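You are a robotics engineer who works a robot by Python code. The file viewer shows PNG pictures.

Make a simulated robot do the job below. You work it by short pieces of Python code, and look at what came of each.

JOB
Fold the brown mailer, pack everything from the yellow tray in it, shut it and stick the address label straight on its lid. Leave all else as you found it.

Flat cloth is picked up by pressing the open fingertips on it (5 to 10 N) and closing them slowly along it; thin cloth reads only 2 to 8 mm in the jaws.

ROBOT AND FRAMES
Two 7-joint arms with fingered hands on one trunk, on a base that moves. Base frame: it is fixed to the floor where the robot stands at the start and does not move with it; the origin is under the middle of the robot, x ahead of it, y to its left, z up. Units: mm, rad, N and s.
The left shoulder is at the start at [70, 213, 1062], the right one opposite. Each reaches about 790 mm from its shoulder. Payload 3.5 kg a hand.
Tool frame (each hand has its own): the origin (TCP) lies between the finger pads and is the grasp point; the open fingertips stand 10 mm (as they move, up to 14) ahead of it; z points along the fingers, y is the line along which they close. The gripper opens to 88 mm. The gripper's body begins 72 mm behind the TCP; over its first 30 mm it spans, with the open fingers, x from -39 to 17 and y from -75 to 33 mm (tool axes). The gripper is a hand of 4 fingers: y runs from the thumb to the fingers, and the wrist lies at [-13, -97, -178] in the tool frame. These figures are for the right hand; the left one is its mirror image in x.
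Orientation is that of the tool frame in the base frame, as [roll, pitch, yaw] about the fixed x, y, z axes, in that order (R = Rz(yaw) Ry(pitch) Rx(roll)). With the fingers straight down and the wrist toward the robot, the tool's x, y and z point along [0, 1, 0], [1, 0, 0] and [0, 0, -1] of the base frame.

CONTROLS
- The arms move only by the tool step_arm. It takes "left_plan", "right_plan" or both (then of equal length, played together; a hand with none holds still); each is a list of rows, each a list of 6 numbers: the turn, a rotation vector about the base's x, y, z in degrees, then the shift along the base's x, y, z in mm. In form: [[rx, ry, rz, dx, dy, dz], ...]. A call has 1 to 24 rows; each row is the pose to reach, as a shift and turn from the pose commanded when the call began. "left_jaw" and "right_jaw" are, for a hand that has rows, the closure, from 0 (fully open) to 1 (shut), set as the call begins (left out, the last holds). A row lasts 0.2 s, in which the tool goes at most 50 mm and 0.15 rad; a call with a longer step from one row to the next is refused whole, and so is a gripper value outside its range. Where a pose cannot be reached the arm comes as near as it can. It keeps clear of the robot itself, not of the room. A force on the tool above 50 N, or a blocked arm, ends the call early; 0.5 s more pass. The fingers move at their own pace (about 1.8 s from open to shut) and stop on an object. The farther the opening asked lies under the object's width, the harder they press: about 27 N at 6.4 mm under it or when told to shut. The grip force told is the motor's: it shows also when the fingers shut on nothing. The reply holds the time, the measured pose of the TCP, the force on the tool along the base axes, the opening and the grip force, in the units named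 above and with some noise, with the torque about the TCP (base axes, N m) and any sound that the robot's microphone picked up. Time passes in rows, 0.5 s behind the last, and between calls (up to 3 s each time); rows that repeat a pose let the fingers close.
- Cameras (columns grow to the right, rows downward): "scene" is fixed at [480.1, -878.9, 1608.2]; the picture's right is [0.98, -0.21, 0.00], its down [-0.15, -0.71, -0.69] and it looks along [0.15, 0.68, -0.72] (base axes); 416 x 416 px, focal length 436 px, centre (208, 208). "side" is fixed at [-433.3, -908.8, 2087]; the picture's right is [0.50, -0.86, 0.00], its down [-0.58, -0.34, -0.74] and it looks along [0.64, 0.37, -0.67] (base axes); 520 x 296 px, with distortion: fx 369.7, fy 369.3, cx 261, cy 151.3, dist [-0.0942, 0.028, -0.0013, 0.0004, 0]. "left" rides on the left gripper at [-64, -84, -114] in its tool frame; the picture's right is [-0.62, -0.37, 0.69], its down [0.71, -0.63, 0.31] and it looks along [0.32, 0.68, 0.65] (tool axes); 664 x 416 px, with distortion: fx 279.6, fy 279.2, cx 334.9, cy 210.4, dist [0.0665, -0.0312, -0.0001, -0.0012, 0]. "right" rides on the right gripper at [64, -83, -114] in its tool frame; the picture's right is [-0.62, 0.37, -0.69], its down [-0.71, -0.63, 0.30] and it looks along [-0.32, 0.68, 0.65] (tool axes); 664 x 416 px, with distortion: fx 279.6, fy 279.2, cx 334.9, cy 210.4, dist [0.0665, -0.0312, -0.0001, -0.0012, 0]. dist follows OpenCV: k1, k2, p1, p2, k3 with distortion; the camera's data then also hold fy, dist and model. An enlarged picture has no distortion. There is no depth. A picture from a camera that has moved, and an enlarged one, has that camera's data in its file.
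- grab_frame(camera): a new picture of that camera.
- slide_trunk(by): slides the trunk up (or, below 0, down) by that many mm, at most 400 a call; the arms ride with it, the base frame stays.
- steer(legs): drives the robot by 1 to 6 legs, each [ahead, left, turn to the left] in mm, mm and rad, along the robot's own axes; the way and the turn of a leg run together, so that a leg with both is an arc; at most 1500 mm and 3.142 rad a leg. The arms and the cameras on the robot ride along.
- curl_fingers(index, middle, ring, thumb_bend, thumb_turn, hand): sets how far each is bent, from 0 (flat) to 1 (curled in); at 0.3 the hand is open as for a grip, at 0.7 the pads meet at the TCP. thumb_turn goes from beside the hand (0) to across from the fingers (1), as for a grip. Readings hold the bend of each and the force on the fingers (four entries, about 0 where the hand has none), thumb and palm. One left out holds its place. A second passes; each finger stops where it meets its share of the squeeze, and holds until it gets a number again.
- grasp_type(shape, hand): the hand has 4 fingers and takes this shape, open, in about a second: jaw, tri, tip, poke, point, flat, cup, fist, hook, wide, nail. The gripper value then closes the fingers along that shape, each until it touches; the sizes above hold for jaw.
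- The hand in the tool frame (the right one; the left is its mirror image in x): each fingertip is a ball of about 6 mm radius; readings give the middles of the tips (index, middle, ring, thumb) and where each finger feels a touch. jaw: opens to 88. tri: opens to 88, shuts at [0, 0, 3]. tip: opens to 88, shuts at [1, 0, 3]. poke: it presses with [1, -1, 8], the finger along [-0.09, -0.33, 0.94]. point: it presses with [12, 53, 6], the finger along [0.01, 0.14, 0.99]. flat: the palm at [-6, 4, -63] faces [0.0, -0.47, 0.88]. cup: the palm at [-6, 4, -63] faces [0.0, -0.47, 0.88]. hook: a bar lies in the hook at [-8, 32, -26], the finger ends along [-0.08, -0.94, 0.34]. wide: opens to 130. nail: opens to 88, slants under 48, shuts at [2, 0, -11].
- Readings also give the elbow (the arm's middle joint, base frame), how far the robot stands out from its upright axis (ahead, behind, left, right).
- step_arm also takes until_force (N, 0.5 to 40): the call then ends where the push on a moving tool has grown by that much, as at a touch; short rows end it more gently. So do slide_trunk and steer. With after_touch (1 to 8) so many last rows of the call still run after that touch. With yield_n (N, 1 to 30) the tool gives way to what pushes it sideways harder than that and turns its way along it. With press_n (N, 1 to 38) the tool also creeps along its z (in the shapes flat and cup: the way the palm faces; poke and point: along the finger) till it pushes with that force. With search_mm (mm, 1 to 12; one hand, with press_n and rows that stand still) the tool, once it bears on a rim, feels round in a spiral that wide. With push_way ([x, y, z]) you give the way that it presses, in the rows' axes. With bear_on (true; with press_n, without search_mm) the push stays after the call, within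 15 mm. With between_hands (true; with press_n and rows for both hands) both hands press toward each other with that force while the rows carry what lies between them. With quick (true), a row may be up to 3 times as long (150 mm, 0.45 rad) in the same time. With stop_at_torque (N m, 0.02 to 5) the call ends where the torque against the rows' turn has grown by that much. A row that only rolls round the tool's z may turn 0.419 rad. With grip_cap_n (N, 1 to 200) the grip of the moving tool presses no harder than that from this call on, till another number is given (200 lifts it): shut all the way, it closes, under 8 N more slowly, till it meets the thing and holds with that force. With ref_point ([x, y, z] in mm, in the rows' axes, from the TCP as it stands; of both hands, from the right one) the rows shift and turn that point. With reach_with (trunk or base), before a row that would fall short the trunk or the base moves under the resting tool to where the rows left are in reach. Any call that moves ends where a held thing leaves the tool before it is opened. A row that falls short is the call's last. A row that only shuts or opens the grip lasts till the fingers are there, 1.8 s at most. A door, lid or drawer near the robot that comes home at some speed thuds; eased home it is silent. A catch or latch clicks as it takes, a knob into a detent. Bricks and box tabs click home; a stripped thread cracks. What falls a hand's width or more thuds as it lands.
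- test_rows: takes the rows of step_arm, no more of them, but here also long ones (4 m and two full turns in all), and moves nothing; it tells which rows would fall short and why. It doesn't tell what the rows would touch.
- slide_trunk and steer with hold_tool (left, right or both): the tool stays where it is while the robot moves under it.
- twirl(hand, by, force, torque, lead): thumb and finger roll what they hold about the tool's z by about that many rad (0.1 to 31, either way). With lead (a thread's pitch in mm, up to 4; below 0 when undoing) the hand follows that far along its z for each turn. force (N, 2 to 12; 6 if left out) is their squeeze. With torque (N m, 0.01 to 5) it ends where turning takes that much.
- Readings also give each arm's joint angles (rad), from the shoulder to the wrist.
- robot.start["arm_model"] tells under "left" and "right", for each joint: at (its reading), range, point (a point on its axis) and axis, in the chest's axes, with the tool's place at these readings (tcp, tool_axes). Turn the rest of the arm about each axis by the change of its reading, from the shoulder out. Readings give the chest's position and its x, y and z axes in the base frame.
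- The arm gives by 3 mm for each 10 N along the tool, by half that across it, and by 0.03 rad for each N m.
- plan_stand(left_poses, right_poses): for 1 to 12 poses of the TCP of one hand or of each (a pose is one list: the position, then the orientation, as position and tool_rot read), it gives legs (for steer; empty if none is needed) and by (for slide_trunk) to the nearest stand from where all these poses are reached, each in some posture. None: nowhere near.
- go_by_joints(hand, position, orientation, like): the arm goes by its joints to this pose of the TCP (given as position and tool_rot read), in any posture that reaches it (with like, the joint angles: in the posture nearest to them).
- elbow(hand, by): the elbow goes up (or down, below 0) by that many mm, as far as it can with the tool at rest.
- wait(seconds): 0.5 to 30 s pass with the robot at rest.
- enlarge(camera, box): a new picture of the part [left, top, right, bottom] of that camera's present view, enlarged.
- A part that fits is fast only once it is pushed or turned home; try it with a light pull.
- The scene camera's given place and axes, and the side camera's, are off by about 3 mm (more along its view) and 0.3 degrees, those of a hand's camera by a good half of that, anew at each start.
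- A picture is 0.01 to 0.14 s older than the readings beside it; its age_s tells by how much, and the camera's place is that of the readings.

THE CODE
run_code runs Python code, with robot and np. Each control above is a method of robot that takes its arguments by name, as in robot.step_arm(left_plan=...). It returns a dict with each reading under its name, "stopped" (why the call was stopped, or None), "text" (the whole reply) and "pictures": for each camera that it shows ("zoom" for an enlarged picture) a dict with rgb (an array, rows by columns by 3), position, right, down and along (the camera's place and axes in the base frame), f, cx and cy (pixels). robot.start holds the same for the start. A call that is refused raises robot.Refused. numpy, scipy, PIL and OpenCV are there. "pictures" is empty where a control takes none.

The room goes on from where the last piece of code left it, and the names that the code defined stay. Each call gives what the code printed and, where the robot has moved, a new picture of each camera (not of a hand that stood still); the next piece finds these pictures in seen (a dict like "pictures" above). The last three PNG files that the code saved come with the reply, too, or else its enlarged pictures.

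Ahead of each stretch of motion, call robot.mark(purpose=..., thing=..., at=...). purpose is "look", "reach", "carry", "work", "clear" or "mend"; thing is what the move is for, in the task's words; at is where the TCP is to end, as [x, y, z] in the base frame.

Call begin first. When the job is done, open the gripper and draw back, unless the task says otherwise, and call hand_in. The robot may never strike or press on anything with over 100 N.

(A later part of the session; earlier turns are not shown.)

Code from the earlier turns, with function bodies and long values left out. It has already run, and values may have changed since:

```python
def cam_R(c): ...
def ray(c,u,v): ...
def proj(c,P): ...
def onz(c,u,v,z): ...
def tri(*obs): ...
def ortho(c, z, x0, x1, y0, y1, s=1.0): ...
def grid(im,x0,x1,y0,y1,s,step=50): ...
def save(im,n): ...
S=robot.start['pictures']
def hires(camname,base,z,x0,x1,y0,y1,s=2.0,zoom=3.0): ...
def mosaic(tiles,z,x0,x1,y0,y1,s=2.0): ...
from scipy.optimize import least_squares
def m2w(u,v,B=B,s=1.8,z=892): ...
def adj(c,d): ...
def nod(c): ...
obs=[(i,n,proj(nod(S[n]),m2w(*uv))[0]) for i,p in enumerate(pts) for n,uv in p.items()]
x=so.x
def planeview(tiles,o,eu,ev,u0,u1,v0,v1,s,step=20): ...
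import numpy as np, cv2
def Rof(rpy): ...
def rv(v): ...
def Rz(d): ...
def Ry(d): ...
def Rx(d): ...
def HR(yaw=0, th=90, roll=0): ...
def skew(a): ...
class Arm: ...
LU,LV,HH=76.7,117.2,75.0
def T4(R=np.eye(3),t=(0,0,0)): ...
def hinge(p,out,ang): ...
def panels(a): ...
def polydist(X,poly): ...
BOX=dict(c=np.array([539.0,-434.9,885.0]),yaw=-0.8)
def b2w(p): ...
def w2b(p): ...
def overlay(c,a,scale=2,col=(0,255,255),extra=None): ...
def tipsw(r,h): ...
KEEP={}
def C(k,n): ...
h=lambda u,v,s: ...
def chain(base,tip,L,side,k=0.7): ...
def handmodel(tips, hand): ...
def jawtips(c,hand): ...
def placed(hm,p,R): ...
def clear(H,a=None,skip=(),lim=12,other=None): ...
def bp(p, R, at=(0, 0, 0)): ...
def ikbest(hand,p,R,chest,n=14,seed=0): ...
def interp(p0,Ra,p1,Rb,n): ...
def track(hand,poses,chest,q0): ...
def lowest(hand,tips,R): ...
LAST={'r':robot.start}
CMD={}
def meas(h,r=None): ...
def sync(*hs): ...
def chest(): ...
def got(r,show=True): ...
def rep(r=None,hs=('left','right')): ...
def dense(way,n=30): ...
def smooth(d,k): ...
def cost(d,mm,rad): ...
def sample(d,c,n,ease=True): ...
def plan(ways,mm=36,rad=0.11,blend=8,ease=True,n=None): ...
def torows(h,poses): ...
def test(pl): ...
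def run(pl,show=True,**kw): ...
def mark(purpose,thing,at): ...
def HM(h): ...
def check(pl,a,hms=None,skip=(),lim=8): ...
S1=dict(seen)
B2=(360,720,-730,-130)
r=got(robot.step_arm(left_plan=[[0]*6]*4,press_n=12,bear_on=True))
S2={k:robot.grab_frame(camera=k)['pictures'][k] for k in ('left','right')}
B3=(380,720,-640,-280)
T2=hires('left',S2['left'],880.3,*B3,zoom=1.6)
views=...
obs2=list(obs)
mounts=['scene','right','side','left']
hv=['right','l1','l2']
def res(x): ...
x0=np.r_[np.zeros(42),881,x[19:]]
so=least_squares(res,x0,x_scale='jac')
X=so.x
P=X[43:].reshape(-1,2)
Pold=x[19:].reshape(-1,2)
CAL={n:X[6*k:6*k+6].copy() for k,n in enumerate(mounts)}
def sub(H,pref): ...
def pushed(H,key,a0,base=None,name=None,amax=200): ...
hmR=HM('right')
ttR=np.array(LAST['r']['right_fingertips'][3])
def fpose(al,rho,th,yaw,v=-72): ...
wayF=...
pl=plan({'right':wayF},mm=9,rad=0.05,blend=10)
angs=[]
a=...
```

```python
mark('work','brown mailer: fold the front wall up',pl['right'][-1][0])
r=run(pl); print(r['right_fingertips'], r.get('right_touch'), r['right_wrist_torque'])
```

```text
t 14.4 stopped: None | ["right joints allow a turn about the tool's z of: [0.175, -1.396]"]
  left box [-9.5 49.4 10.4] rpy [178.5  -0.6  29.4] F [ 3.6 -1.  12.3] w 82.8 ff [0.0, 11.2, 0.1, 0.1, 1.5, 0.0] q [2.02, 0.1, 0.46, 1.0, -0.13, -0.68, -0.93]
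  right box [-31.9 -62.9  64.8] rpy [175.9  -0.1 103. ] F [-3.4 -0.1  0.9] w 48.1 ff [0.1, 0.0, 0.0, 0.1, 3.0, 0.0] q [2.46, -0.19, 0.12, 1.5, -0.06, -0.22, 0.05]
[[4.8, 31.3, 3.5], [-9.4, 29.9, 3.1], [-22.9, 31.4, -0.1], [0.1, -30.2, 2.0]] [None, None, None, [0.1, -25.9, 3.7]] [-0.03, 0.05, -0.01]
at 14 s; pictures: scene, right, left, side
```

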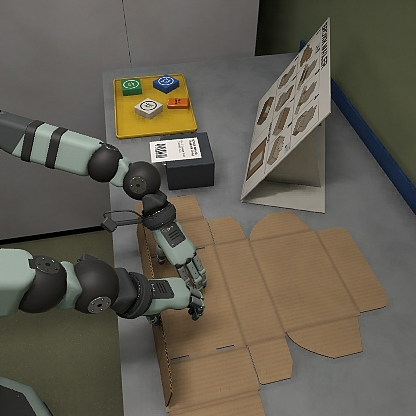

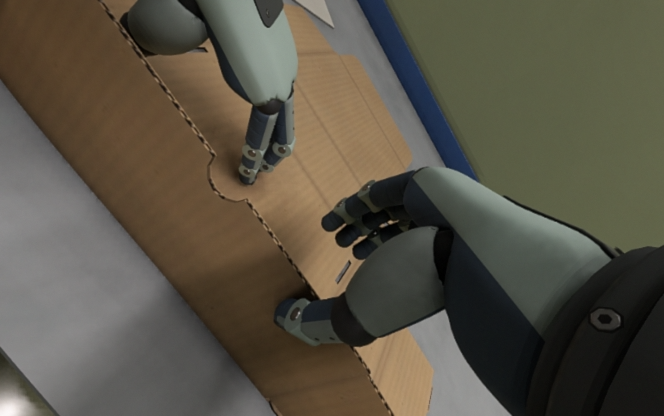

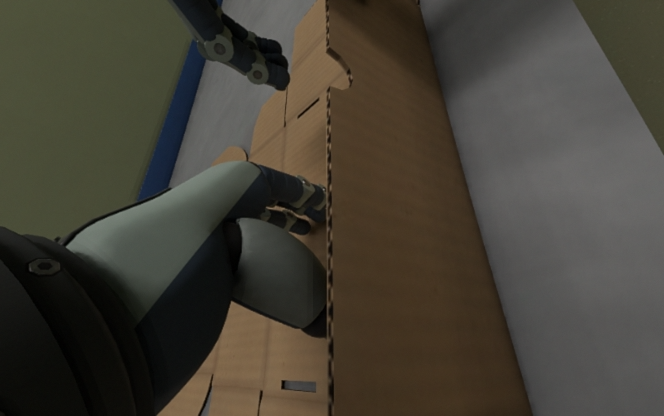

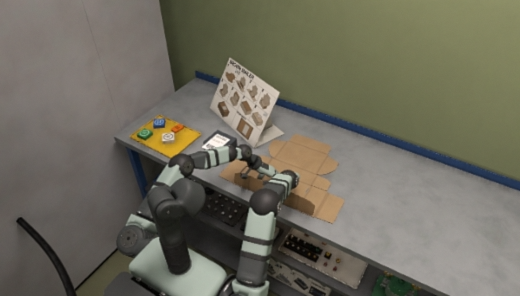

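```python
lib4=r'''
from scipy.optimize import minimize
def cam(n,c=None): return adj(c if c is not None else robot.grab_frame(camera=n)['pictures'][n],CAL[n])
def zoom(n,box): return adj(robot.enlarge(camera=n,box=[int(v) for v in box])['pictures']['zoom'],CAL[n])
def brownness(rgb):
    f=cv2.GaussianBlur(rgb.astype(np.float32),(0,0),0.7); s=f.sum(2)+20
    return np.clip(((f[...,0]-f[...,2])/s-0.035)/0.075,0,1)*(f[...,0]>f[...,1]*1.06)
def greyness(rgb):
    f=cv2.GaussianBlur(rgb.astype(np.float32),(0,0),0.7); m=f.mean(2)
    return ((np.abs(f[...,0]-f[...,1])<6)&(np.abs(f[...,2]-f[...,1])<8)&(m>78)&(m<165)).astype(np.float32)
def silh(c,a,ss=2):
    H,W=c['rgb'].shape[:2]; m=np.zeros((H*ss,W*ss),np.uint8)
    for n,poly in panels(a).items():
        Wp=b2w(poly); Wp=np.vstack([np.linspace(Wp[i],Wp[(i+1)%len(Wp)],4)[:-1] for i in range(len(Wp))]); uv=(proj(c,Wp)+0.5)*ss-0.5
        if np.abs(uv).max()<20000: cv2.fillPoly(m,[np.round(uv*16).astype(np.int32)],255,cv2.LINE_8,4)
    return cv2.resize(m,(W,H),interpolation=cv2.INTER_AREA).astype(np.float32)/255
def fitsil(cams,a,free=(),pose=True,setit=True):
    data=[(c,brownness(c['rgb']),greyness(c['rgb'])) for c in cams]; c0=BOX['c'].copy(); y0=BOX['yaw']
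    data=[(c,b,np.maximum(cv2.dilate(g,np.ones((3,3)))*(1-b),0)) for c,b,g in data]
    def ap(x):
        k=0
        if pose: BOX['c']=c0+[x[0],x[1],0]; BOX['yaw']=y0+x[2]*0.3; k=3
        d=dict(a)
        for i,f in enumerate(free): d[f]=a.get(f,0)+x[k+i]
        return d
    def f(x):
        d=ap(x); return sum(float(((1-m)*b).sum()+(m*g).sum()) for c,b,g in data for m in [silh(c,d)])
    n=3*pose+len(free); x=np.zeros(n)
    for st_ in (4,1): x=minimize(f,x,method='Nelder-Mead',options=dict(initial_simplex=np.vstack([x,x+np.eye(n)*st_]),xatol=0.1,fatol=0.5,maxfev=150*n)).x
    d=ap(x); print('box',BOX['c'],round(BOX['yaw'],2),{k:round(float(d[k]),1) for k in free})
    if not setit: BOX['c']=c0; BOX['yaw']=y0
    return d
'''
open('lib4.py','w').write(lib4); exec(lib4)
zs=zoom('scene',[110,190,400,416]); zd=zoom('side',[210,125,360,230])
A=fitsil([zs,zd],dict(F=110),free=('F',))
save(overlay(zs,A,2.2,extra=tipsw(r,'left')),'v1.png'); save(overlay(zd,A,2),'v2.png'); save(overlay(cam('right'),A,1.6),'v3.png')
print(r['left_fingertips'],r.get('left_touch'))
```

```text
box [ 547.8 -434.1  881. ] 1.3 {'F': 103.8}
[[-5.3, 48.8, 2.1], [8.8, 50.2, 3.6], [23.1, 49.8, 0.2], [0.3, -49.4, 2.3]] [None, [7.0, 52.8, 9.8], None, [0.1, -48.3, 6.7]]
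at 14 s; pictures: v1.png, v2.png, v3.png
```

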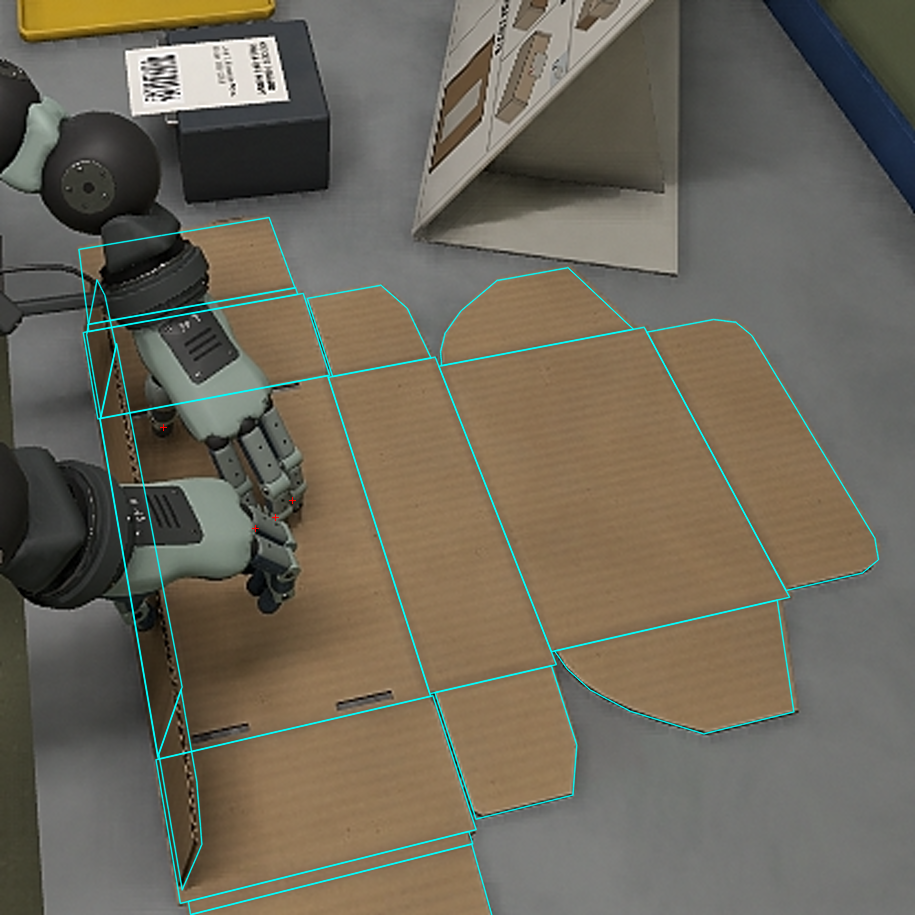

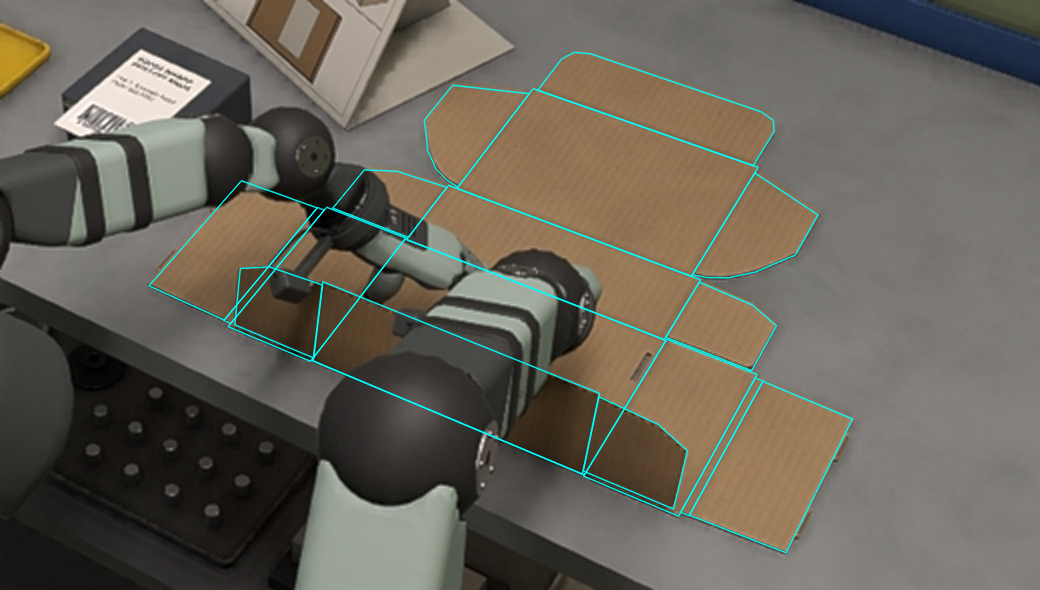

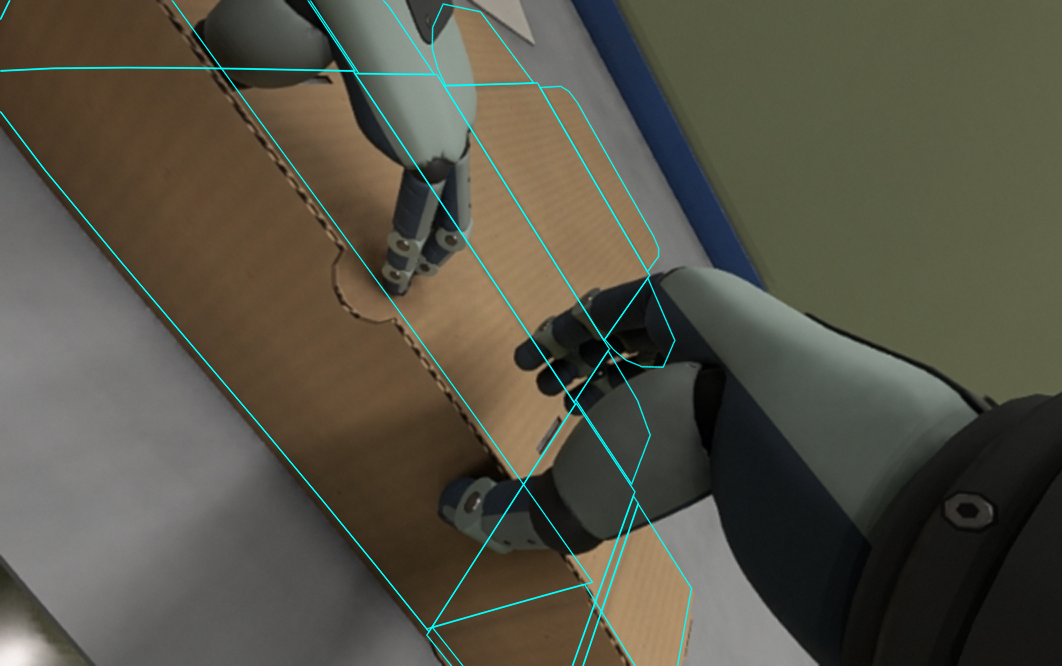

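```python
p0,Ra=CMD['right']
pl=plan({'right':[(p0+[-20,0,1],Ra),(p0+[-36,0,-3],Ra)]},mm=10)
mark('clear','brown mailer: front wall',pl['right'][-1][0])
r=run(pl); print(r.get('right_touch'))
zs=zoom('scene',[110,190,400,416]); zd=zoom('side',[210,125,360,230])
A=fitsil([zs,zd],dict(F=80),free=('F',))
save(overlay(zs,A,2.2,extra=tipsw(r,'left')),'v1.png'); save(overlay(cam('right'),A,1.6),'v3.png')
```

```text
t 15.8 stopped: None | ["right joints allow a turn about the tool's z of: [0.175, -1.571]"]
  left box [-15.6  50.5   9.3] rpy [178.7  -0.3  29.2] F [ 1.8 -1.1 12.6] w 77.9 ff [0.1, 10.5, 0.1, 0.0, 2.0, 0.1] q [2.02, 0.1, 0.46, 1.0, -0.13, -0.68, -0.93]
  right box [-76.4 -61.1  62.4] rpy [175.8   0.1 103. ] F [-0.7 -0.1 -0.8] w 47.9 ff [0.0, 0.0, 0.0, 0.0, 1.1, 0.1] q [2.56, -0.2, 0.15, 1.69, -0.06, -0.12, 0.06]
[None, None, None, [-0.8, -24.9, -1.8]]
box [ 548.4 -434.3  881. ] 1.21 {'F': 68.2}
at 18 s; pictures: scene, right, left, side, v1.png, v3.png
```

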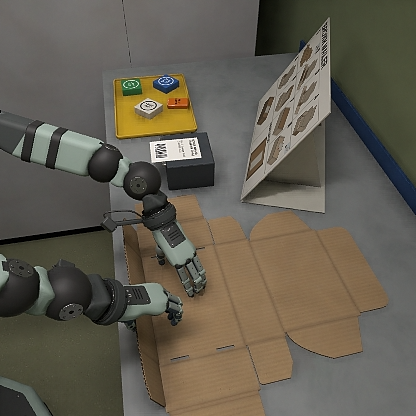

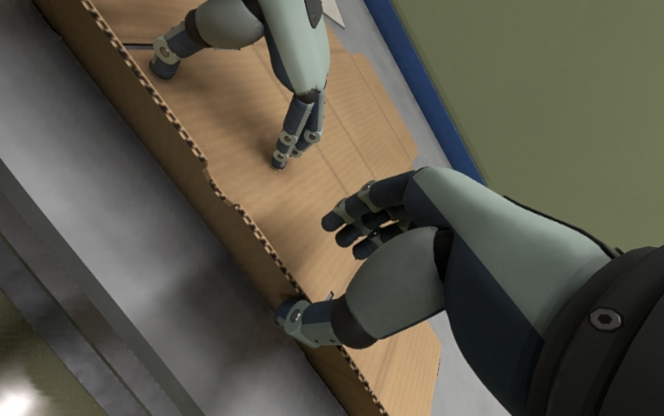

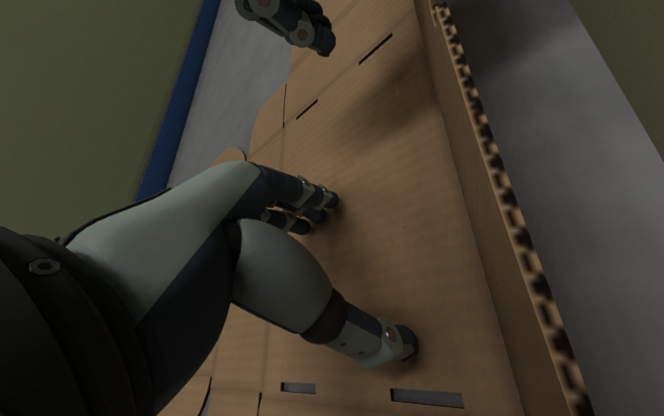

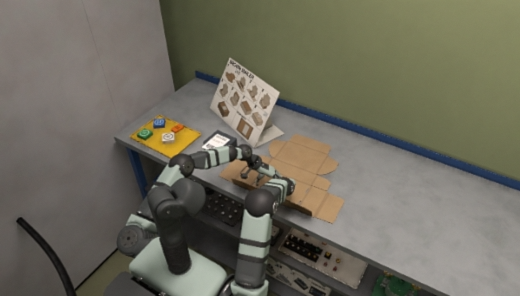

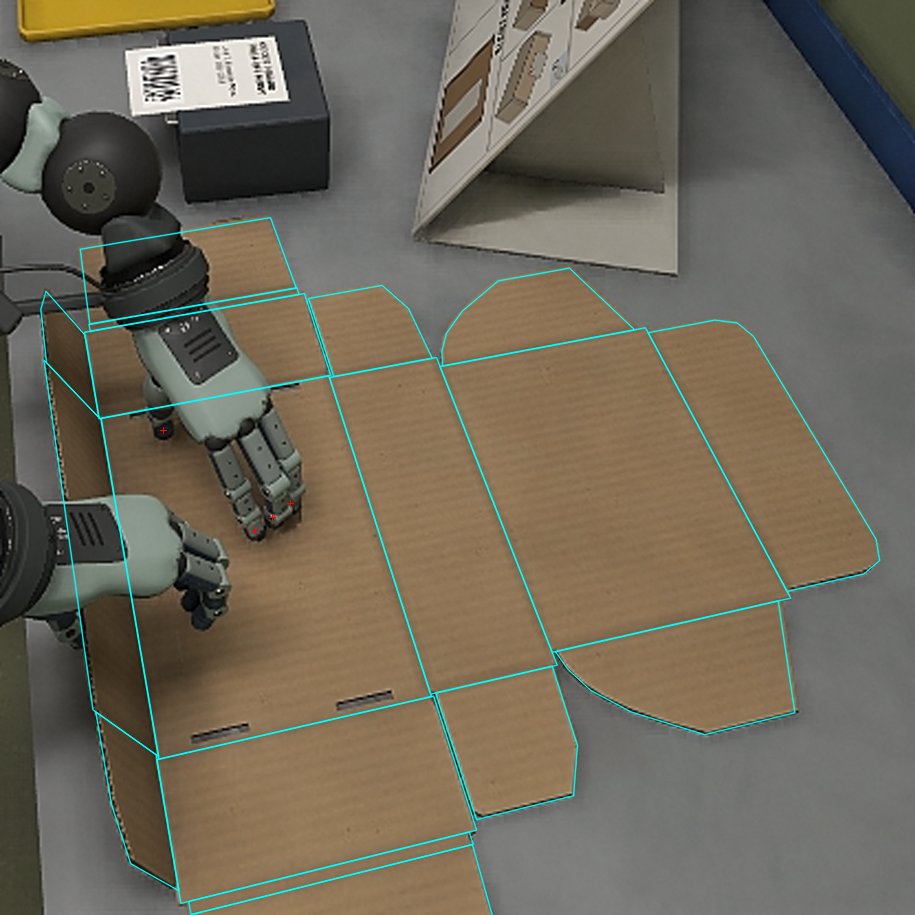

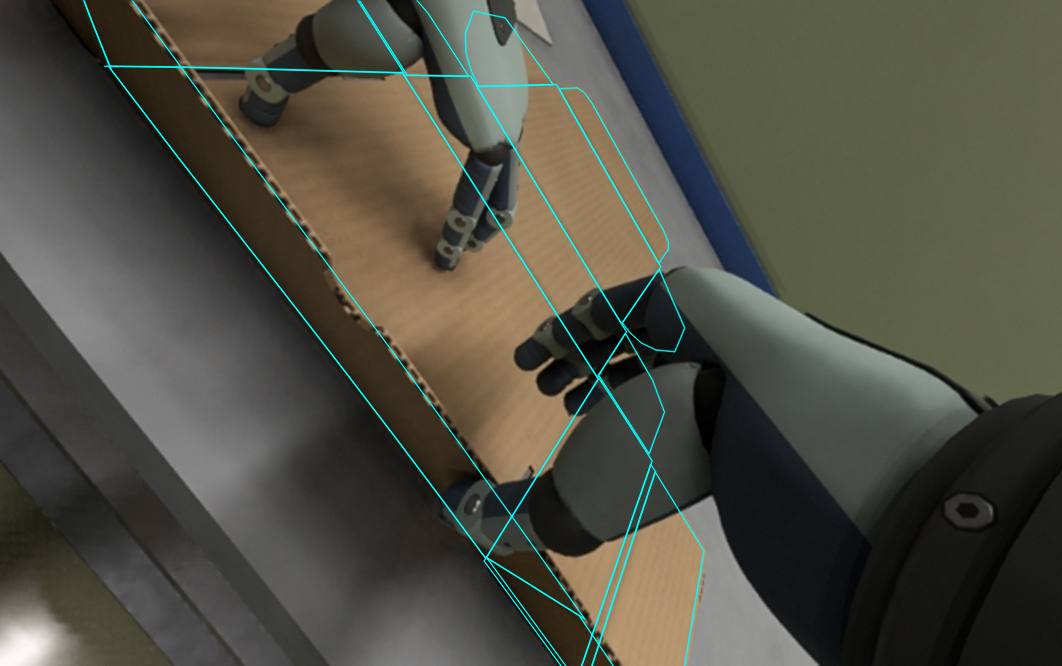

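```python
sync('left')
pR,RR=CMD['right']; pL,RL=CMD['left']
hold2=bp((24,58,9.2),HR(-90,89.3,8))
plR=plan({'right':[(pR+[-16,0,-12],RR)]},n=2,ease=False)['right']
plL=plan({'left':[(pL+[2,0,13],RL),(hold2[0]+[0,0,13],hold2[1]),(hold2[0]+[0,0,1.5],hold2[1])]},mm=16,rad=0.11,blend=12)['left']
pl={'right':plR+[plR[-1]]*len(plL),'left':[CMD['left']]*2+plL}
check(pl,dict(F=52),lim=4); t=test(pl)
H=placed(handmodel(jawtips(0,'left'),'left'),*hold2)
print([ (a,clear(H,dict(F=a),skip=('base','table','SL'),lim=10)) for a in (110,130,150,165)])
```

```text
right 8 rows; ik err 0.0 margin 0.23 q end [ 2.5 -0.1  0.3  1.8  0.1 -0.1 -0.1]
   0 {'F': ('thumb3', -6.8)}
   1 {'F': ('thumb3', -2.5)}
   2 {'F': ('thumb3', -2.5)}
   3 {'F': ('thumb3', -2.5)}
   4 {'F': ('thumb3', -2.5)}
   5 {'F': ('thumb3', -2.5)}
   6 {'F': ('thumb3', -2.5)}
   7 {'F': ('thumb3', -2.5)}
left 8 rows; ik err 18.5 margin 0.07 q end [ 1.6 -0.1  0.7  0.1  0.  -1.3 -1.6]
   0 {'base': ('thumb3', 0.4), 'table': ('thumb3', 2.9)}
   1 {'base': ('thumb3', 0.4), 'table': ('thumb3', 2.9)}
   7 {'base': ('thumb3', 2.2)}
test: left hand would fall short: row 7, 8 (row 7: the arm is stretched; short by 9.0 mm and 0.105 rad; no clear posture reaches the last pose from here; it does with the base 100.0 mm ahead and 0.0 to the left; it does with the tool turned by [0.017, -0.524, 0.0] rad about the base axes; with reach_with the robot looks for a place from which the rows are in reach)
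left fingertips at the last pose, as now bent (base frame): [[564.0, -423.0, 881.0], [578.0, -424.0, 882.0], [592.0, -423.0, 887.0], [566.0, -328.0, 883.0]]
right fingertips at the last pose, as now bent (base frame): [[487.0, -484.0, 928.0], [489.0, -498.0, 929.0], [493.0, -512.0, 932.0], [428.0, -503.0, 925.0]]
[(110, {}), (130, {}), (150, {}), (165, {})]
at 20 s; pictures: scene, side
```

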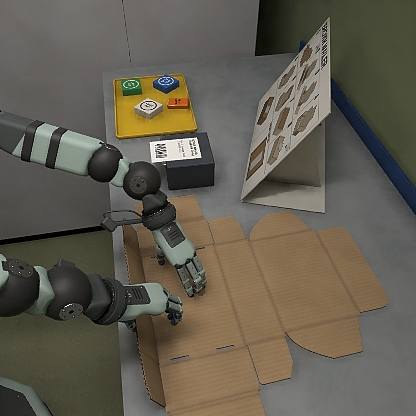

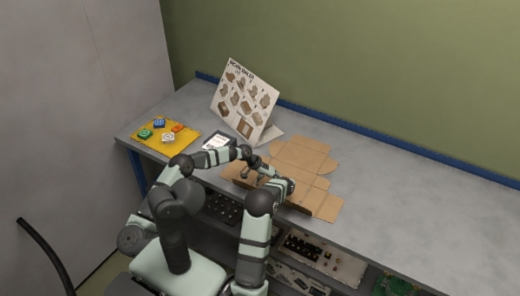

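```python
hmC=handmodel(jawtips(1,'left'),'left')
for yaw,th,u in ((-50,80,42),(-55,80,40),(-45,82,45)):
    hold2=bp((u,45,9.5),HR(yaw,th,3)); H=placed(hmC,*hold2)
    print([ (a,clear(H,dict(F=a),skip=('base','table','SL'),lim=12)) for a in (90,100,110,120,130,140,150,165)])
    o=track('left',interp(*CMD['left'],*hold2,6),chest(),LAST['r']['left_joint angles']); print(o[-1][:4])
```

```text
[(90, {'B': ('ring3', 11.4)}), (100, {'B': ('ring3', 11.4)}), (110, {'B': ('ring3', 11.4)}), (120, {'B': ('ring3', 11.4)}), (130, {'B': ('ring3', 11.4)}), (140, {'B': ('ring3', 11.4)}), (150, {'B': ('ring3', 11.4)}), (165, {'B': ('ring3', 11.4)})]
(array([ 1.9,  0.1,  0.5,  0.8, -0.1, -0.5, -0.9]), np.float64(0.0006159494504555697), np.float64(0.00019905989703407836), np.float64(0.4688425052373685))
[(90, {}), (100, {}), (110, {}), (120, {}), (130, {}), (140, {}), (150, {}), (165, {})]
(array([ 1.8,  0.1,  0.5,  0.7, -0.1, -0.6, -0.9]), np.float64(0.0008468232760499362), np.float64(0.00023949998606733795), np.float64(0.4713863274994995))
[(90, {'B': ('ring3', 9.8)}), (100, {'B': ('ring3', 9.8)}), (110, {'B': ('ring3', 9.8)}), (120, {'B': ('ring3', 9.8)}), (130, {'B': ('ring3', 9.8)}), (140, {'B': ('ring3', 9.8)}), (150, {'B': ('ring3', 9.8)}), (165, {'B': ('ring3', 9.8)})]
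(array([ 1.9,  0. ,  0.5,  0.8,  0. , -0.5, -0.8]), np.float64(0.0007343895130072115), np.float64(0.00024454349452898103), np.float64(0.4326186313010064))
at 20 s; pictures: none, as the robot has not moved
```

```python
pl=plan({'right':[(pR+[-12,0,-8],RR),(pR+[-20,0,-18],RR)]},n=2,ease=False)
mark('clear','brown mailer: front wall',pl['right'][-1][0])
r=run(pl); print(r.get('right_touch'))
hold2=bp((35,47,9.5),HR(-55,80,3))
pl=plan({'left':[(pL+[2,0,14],RL),(hold2[0]+[0,0,14],hold2[1]),(hold2[0]+[0,0,2.5],hold2[1])]},n=8,blend=12)
mark('reach','brown mailer: hold the base panel down',hold2[0])
r=run(pl,left_jaw=1.0)
mark('work','brown mailer: hold the base panel down',hold2[0])
r=got(robot.step_arm(left_plan=[[0]*6]*5,press_n=16,bear_on=True,push_way=[0,0,-1])); sync('left'); print(r['left_fingertips'],r.get('left_touch'))
zs=zoom('scene',[110,190,400,416]); zd=zoom('side',[210,125,360,230])
A=fitsil([zs,zd],dict(F=50),free=('F',))
save(overlay(zs,A,2.2,extra=tipsw(r,'left')),'v1.png'); save(overlay(cam('right'),A,1.6),'v3.png')
```

```text
t 21.2 stopped: None | ["right joints allow a turn about the tool's z of: [0.349, -1.745]"]
  left box [-16.6  51.1   9.1] rpy [178.9  -0.5  29.3] F [ 1.4 -0.6 12.9] w 77.6 ff [0.0, 10.3, 0.0, 0.0, 2.5, 0.0] q [2.02, 0.1, 0.46, 1.0, -0.13, -0.69, -0.93]
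  right box [-95.5 -58.8  43.4] rpy [175.8   0.1 103. ] F [-0.2  0.  -0.7] w 49.5 ff [0.1, 0.0, 0.1, 0.0, 0.2, 0.0] q [2.56, -0.17, 0.21, 1.78, 0.01, -0.04, 0.04]
[None, None, None, [-0.7, -27.4, -17.4]]
t 23.3 stopped: None | ["left joints allow a turn about the tool's z of: [0.175, -1.571]"]
  left box [31.5 50.4 16.2] rpy [171.4  -2.9  36.3] F [-4.   1.9 17.1] w 35.7 ff [0.0, 0.0, 0.0, 0.1, 16.9, 0.1] q [1.92, 0.09, 0.5, 0.82, -0.13, -0.61, -0.89]
  right box [-97.4 -57.7  44.7] rpy [175.8   0.1 103. ] F [-0.3  0.2 -0.1] w 50.1 ff [0.0, 0.0, 0.0, 0.0, 0.4, 0.1] q [2.56, -0.17, 0.21, 1.78, 0.0, -0.04, 0.04]
t 24.9 stopped: None | ["left joints allow a turn about the tool's z of: [0.175, -1.571]"]
  left box [30.4 50.  14.7] rpy [171.5  -2.9  36.3] F [-2.8  3.5 12.6] w 1.5 ff [0.1, 0.0, 0.0, 0.0, 13.3, 0.0] q [1.92, 0.1, 0.5, 0.83, -0.14, -0.61, -0.89]
  right box [-97.2 -58.6  44.3] rpy [175.8   0.1 103. ] F [0.  0.4 0.3] w 48.2 ff [0.0, 0.0, 0.0, 0.1, 0.4, 0.0] q [2.56, -0.17, 0.21, 1.78, 0.0, -0.04, 0.04]
[[-5.5, 1.9, 2.9], [9.1, 2.0, 3.5], [23.0, 1.6, -0.4], [-0.1, -14.6, 3.1]] [None, None, None, [-3.0, -17.1, 10.3]]
box [ 550.3 -434.4  881. ] 1.42 {'F': 44.0}
at 25 s; pictures: scene, right, left, side, v1.png, v3.png
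```

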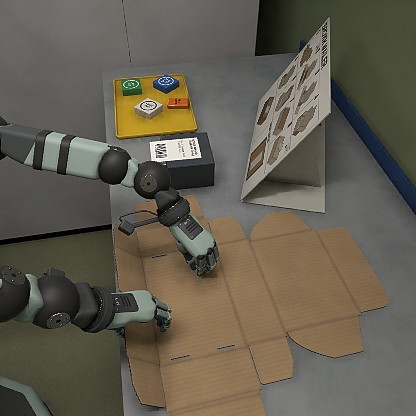

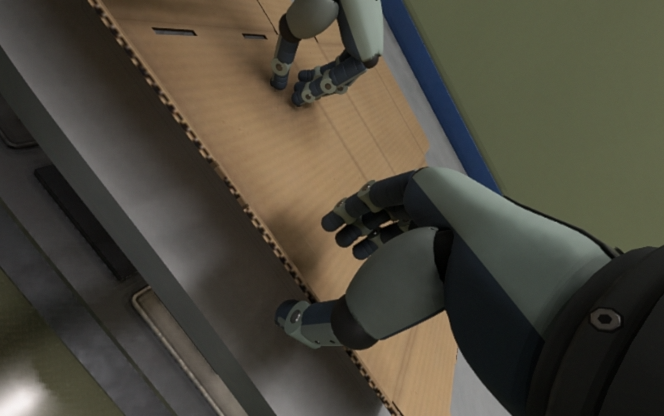

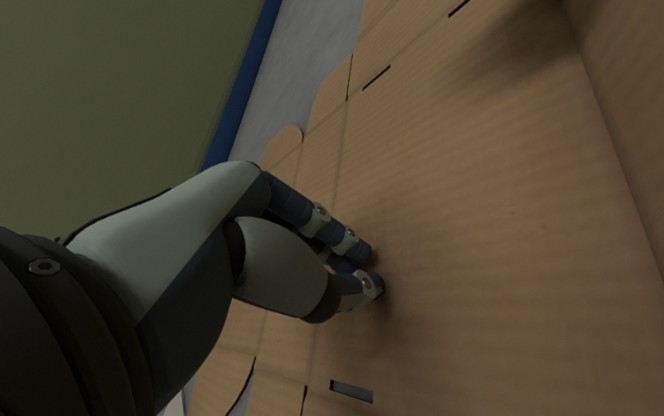

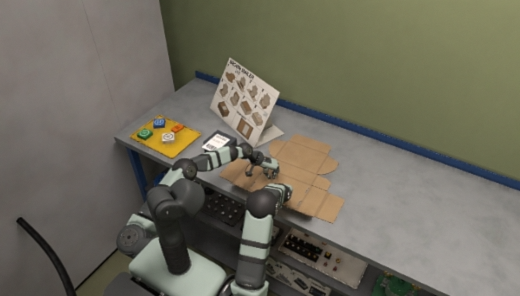

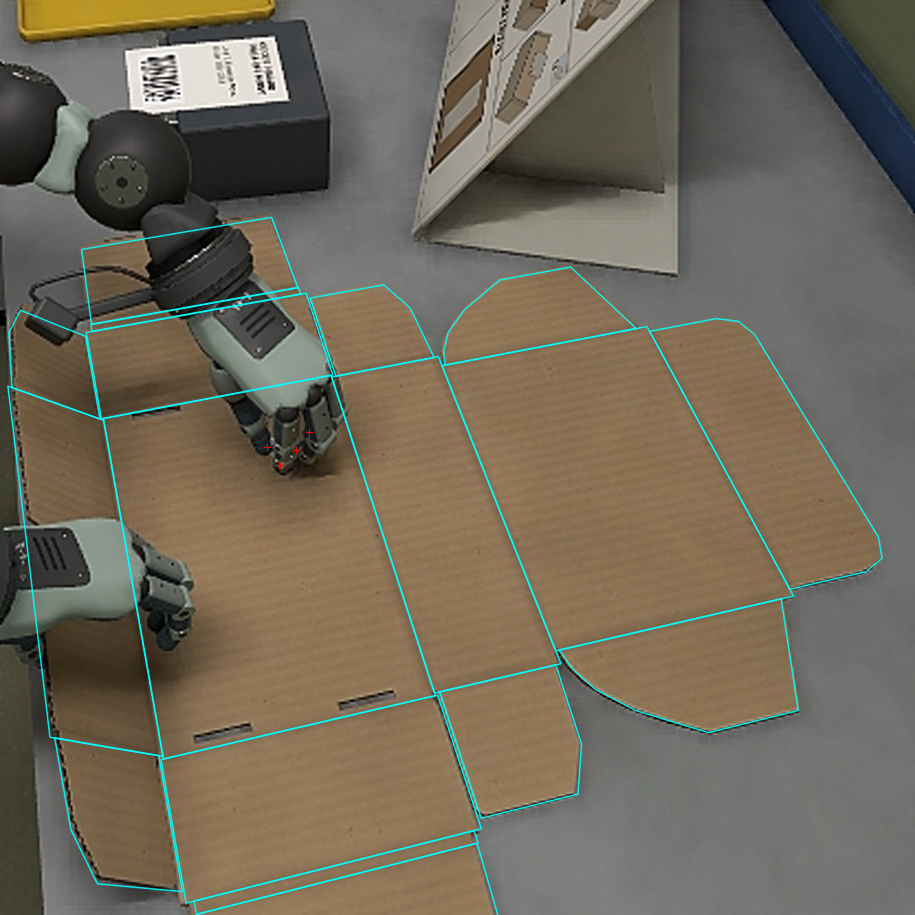

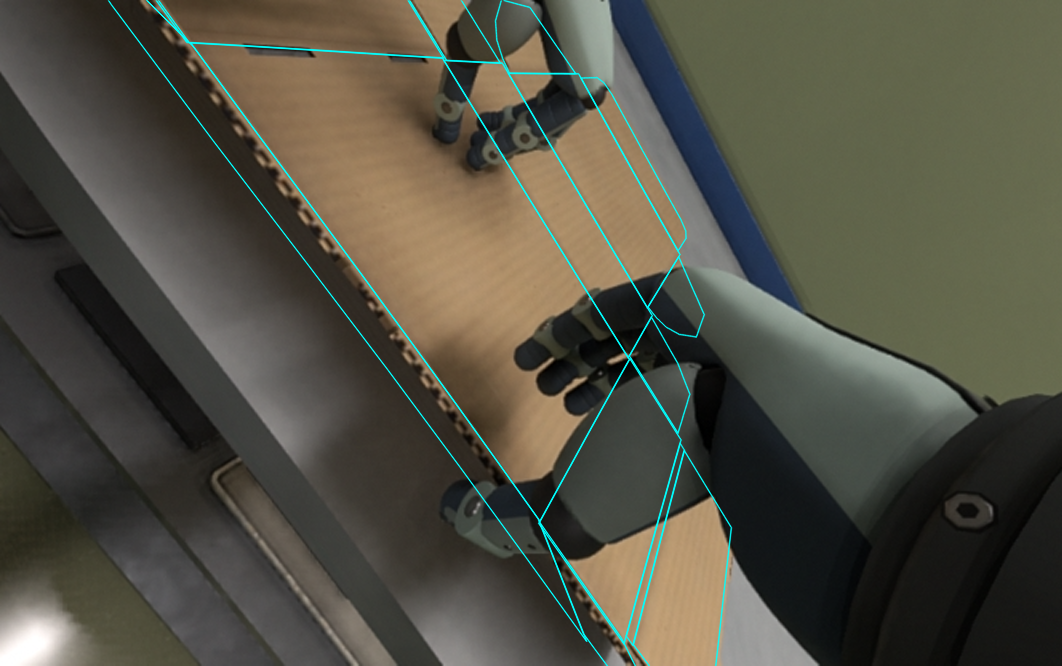

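```python
sync('right')
ttR=np.array([-0.3,-30.9,3.1])
print(w2b(tipsw(r,'right')))
wayF=[fpose(al,rho,th,yw,-66) for al,rho,th,yw in ((45,61,86,12),(60,59,86,12),(75,58,86,12),(90,58,86,12),(105,58,86,12),(120,58,86,12),(133,58,86,12))]
pl=plan({'right':wayF},mm=12,rad=0.05,blend=10)
a=44; angs=[]
for p,R in pl['right']:
    a=pushed(sub(placed(hmR,p,R),['thumb']),'F',a); angs.append(a)
print(angs); check(pl,lambda i:dict(F=angs[i]),skip=('F',),lim=10); t=test(pl)
mark('work','brown mailer: crease the front wall past upright',pl['right'][-1][0])
r=run(pl); print(r.get('right_touch'))
zs=zoom('scene',[110,190,400,416]); zd=zoom('side',[210,125,360,230])
A=fitsil([zs,zd],dict(F=140))
save(overlay(zs,A,2.2,extra=tipsw(r,'right')),'v1.png'); save(overlay(cam('right'),A,1.6),'v3.png')
print(w2b(tipsw(r,'right')))
```

```text
[[ -69.5  -47.    43.1]
 [ -68.   -61.2   43.4]
 [ -64.1  -74.2   46.7]
 [-129.1  -63.9   39.5]]
[57, 65, 74, 85, 98, 111, 122, 132, 140]
right 9 rows; ik err 0.0 margin 0.26 q end [ 2.3 -0.1  0.3  1.3  0.1 -0.3 -0.1]
test: every row is in reach
right fingertips at the last pose, as now bent (base frame): [[575.0, -483.0, 926.0], [577.0, -497.0, 927.0], [581.0, -510.0, 930.0], [516.0, -502.0, 923.0]]
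t 27.2 stopped: None | ["right joints allow a turn about the tool's z of: [0.524, -1.047]"]
  left box [32.1 47.2 10.8] rpy [170.3  -3.   36.4] F [ 4.  -1.4 15. ] w 0.0 ff [0.0, 0.0, 0.1, 0.1, 0.1, 0.0] q [1.91, 0.1, 0.5, 0.83, -0.15, -0.58, -0.9]
  right box [ -8.  -60.6  49. ] rpy [176.5  -0.1 103.6] F [-4.3  0.5  2. ] w 50.7 ff [0.1, 0.0, 0.0, 0.0, 4.4, 0.0] q [2.31, -0.16, 0.15, 1.29, -0.01, -0.29, -0.02]
[None, None, None, [0.0, -29.7, 6.7]]
box [ 553.  -436.5  881. ] 2.01 {}
[[ 18.6 -47.3  47.4]
 [ 20.  -61.5  47.7]
 [ 24.  -74.4  51. ]
 [-42.2 -65.   43.5]]
at 27 s; pictures: scene, right, left, side, v1.png, v3.png
```

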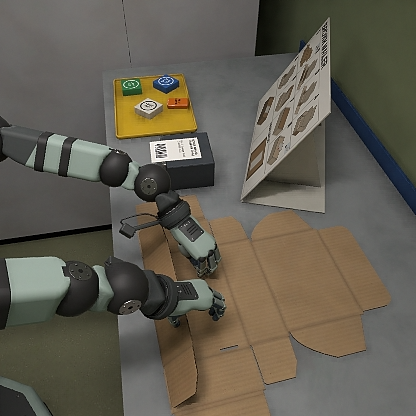

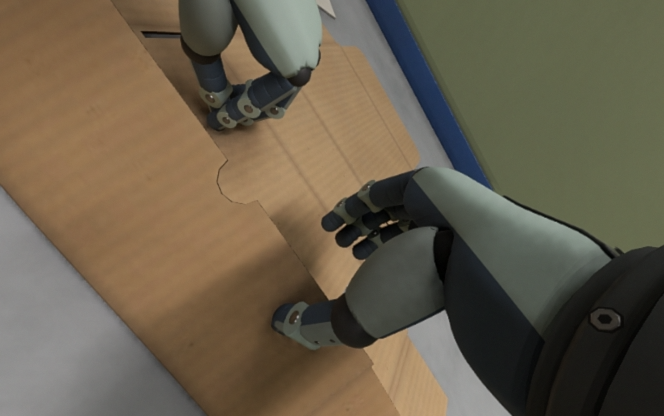

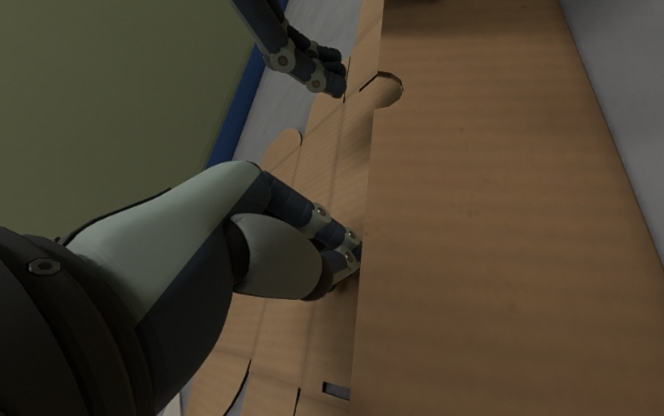

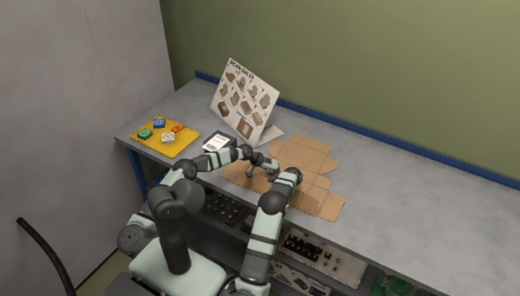

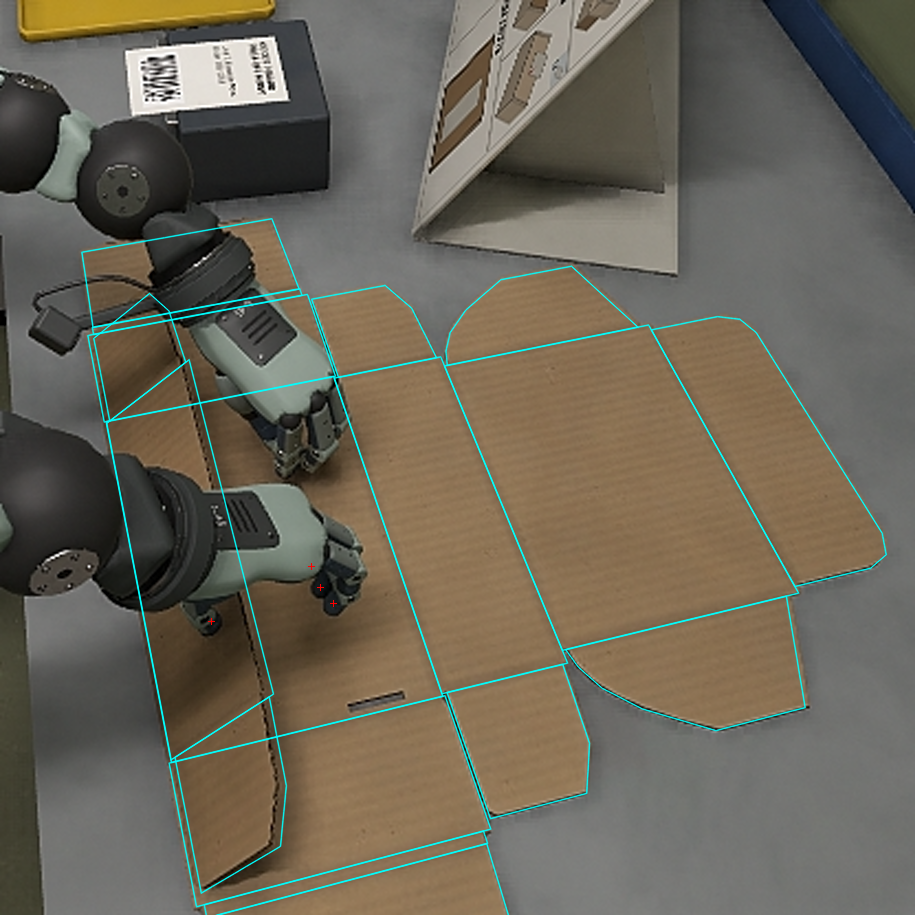

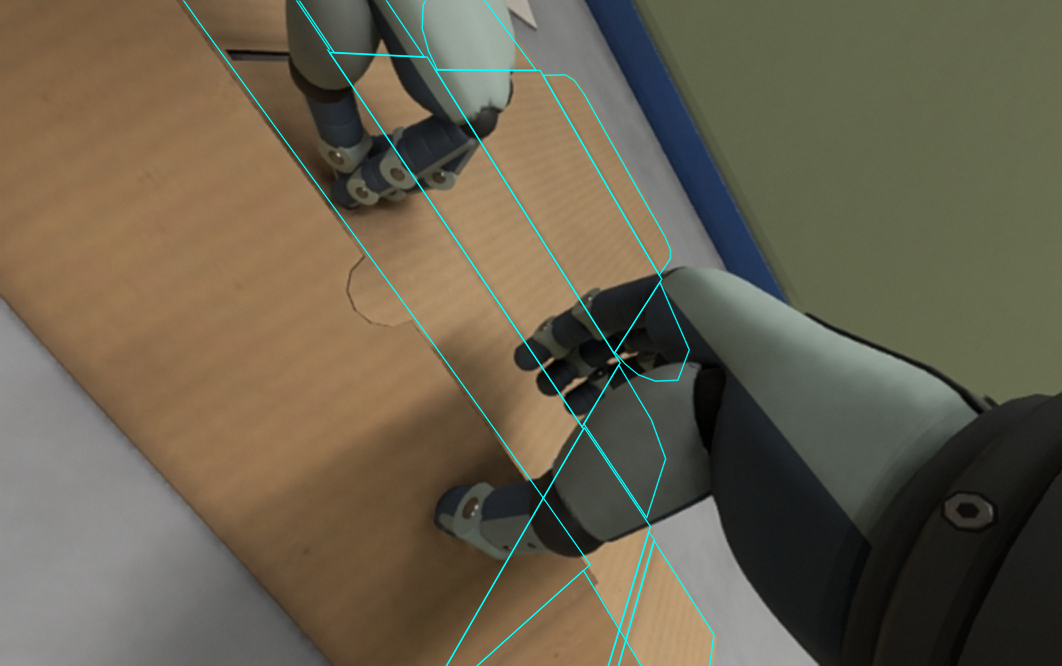

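```python
r=got(robot.wait(seconds=1.0)); print(r.get('right_touch'),r['right_fingertips'],r['right_wrist_torque'])
```

```text
t 28.2 stopped: None | []
  left box [30.1 48.8 10.8] rpy [170.3  -3.2  36.3] F [ 1.6 -1.1 15.7] w 0.0 ff [0.1, 0.0, 0.1, 0.0, 0.0, 0.0] q [1.9, 0.1, 0.5, 0.82, -0.15, -0.58, -0.9]
  right box [-11.6 -58.4  49.3] rpy [176.4  -0.1 103.5] F [-5.7 -0.3  1.4] w 48.2 ff [0.1, 0.0, 0.0, 0.0, 4.5, 0.0] q [2.31, -0.16, 0.15, 1.29, -0.01, -0.29, -0.02]
[None, None, None, [-0.9, -27.7, 5.7]] [[4.8, 31.3, 3.5], [-9.4, 29.9, 3.1], [-22.9, 31.4, -0.1], [0.2, -30.8, 1.6]] [0.02, 0.08, -0.08]
at 28 s; pictures: scene, side
```

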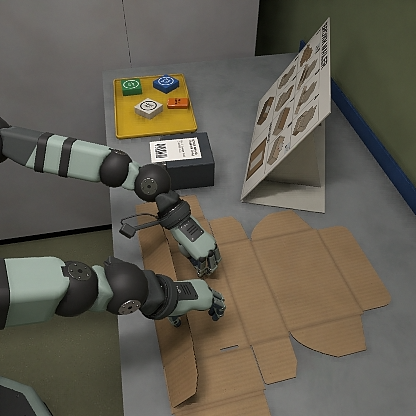

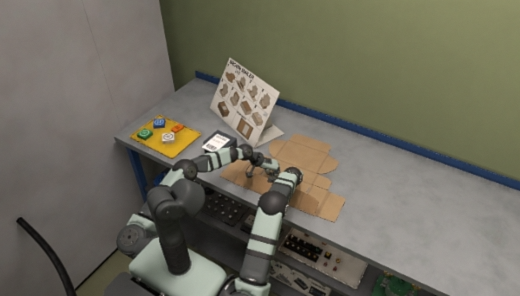

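```python
wayF=[fpose(al,rho,th,yw,-66) for al,rho,th,yw in ((140,58,85,12),(150,58,84,12),(158,58,83,12),(164,58,82,12))]
pl=plan({'right':wayF},mm=6,rad=0.05,blend=10,ease=False)
a=130; angs=[]
for p,R in pl['right']:
    a=pushed(sub(placed(hmR,p,R),['thumb']),'F',a); angs.append(a)
print(angs); check(pl,lambda i:dict(F=angs[i]),skip=('F',),lim=8)
mark('work','brown mailer: crease the front wall past upright',pl['right'][-1][0])
r=run(pl,until_force=7); print(r.get('right_touch'),r['right_fingertips'])
zs=zoom('scene',[110,190,400,416]); zd=zoom('side',[210,125,360,230])
A=fitsil([zs,zd],dict(F=170))
save(overlay(zs,A,2.2,extra=tipsw(r,'right')),'v1.png')
print(w2b(tipsw(r,'right')))
```

```text
[143, 148, 154, 160, 165, 171]
right 6 rows; ik err 0.0 margin 0.26 q end [ 2.2 -0.1  0.2  1.2  0.1 -0.2 -0.1]
t 29.4 stopped: stopped in row 3 (right hand): the force on the tool changed by as much as was asked; the commanded pose now lies on the row's line, as far along as the tool got | ["right joints allow a turn about the tool's z of: [0.524, -1.047]"]
  left box [29.8 48.6 10.7] rpy [170.3  -3.2  36.3] F [ 2.  -0.5 15. ] w 0.0 ff [26.1, 0.0, 0.0, 0.1, 0.0, 0.0] q [1.9, 0.1, 0.5, 0.82, -0.15, -0.59, -0.9]
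  right box [ -5.1 -59.4  50. ] rpy [175.7  -0.2 103.8] F [-6.2  0.4  3.8] w 49.7 ff [0.0, 0.0, 0.1, 0.0, 7.3, 0.0] q [2.29, -0.15, 0.14, 1.26, -0.02, -0.29, -0.02]
[None, None, None, [-1.0, -28.7, 6.8]] [[4.8, 31.3, 3.5], [-9.4, 29.9, 3.1], [-22.9, 31.4, -0.1], [1.0, -31.2, 2.6]]
box [ 554.3 -437.4  881. ] 2.95 {}
[[ 22.7 -47.8  48.9]
 [ 24.  -62.   49.1]
 [ 27.7 -75.   52.3]
 [-37.9 -63.3  45.1]]
at 29 s; pictures: scene, right, side, v1.png
```

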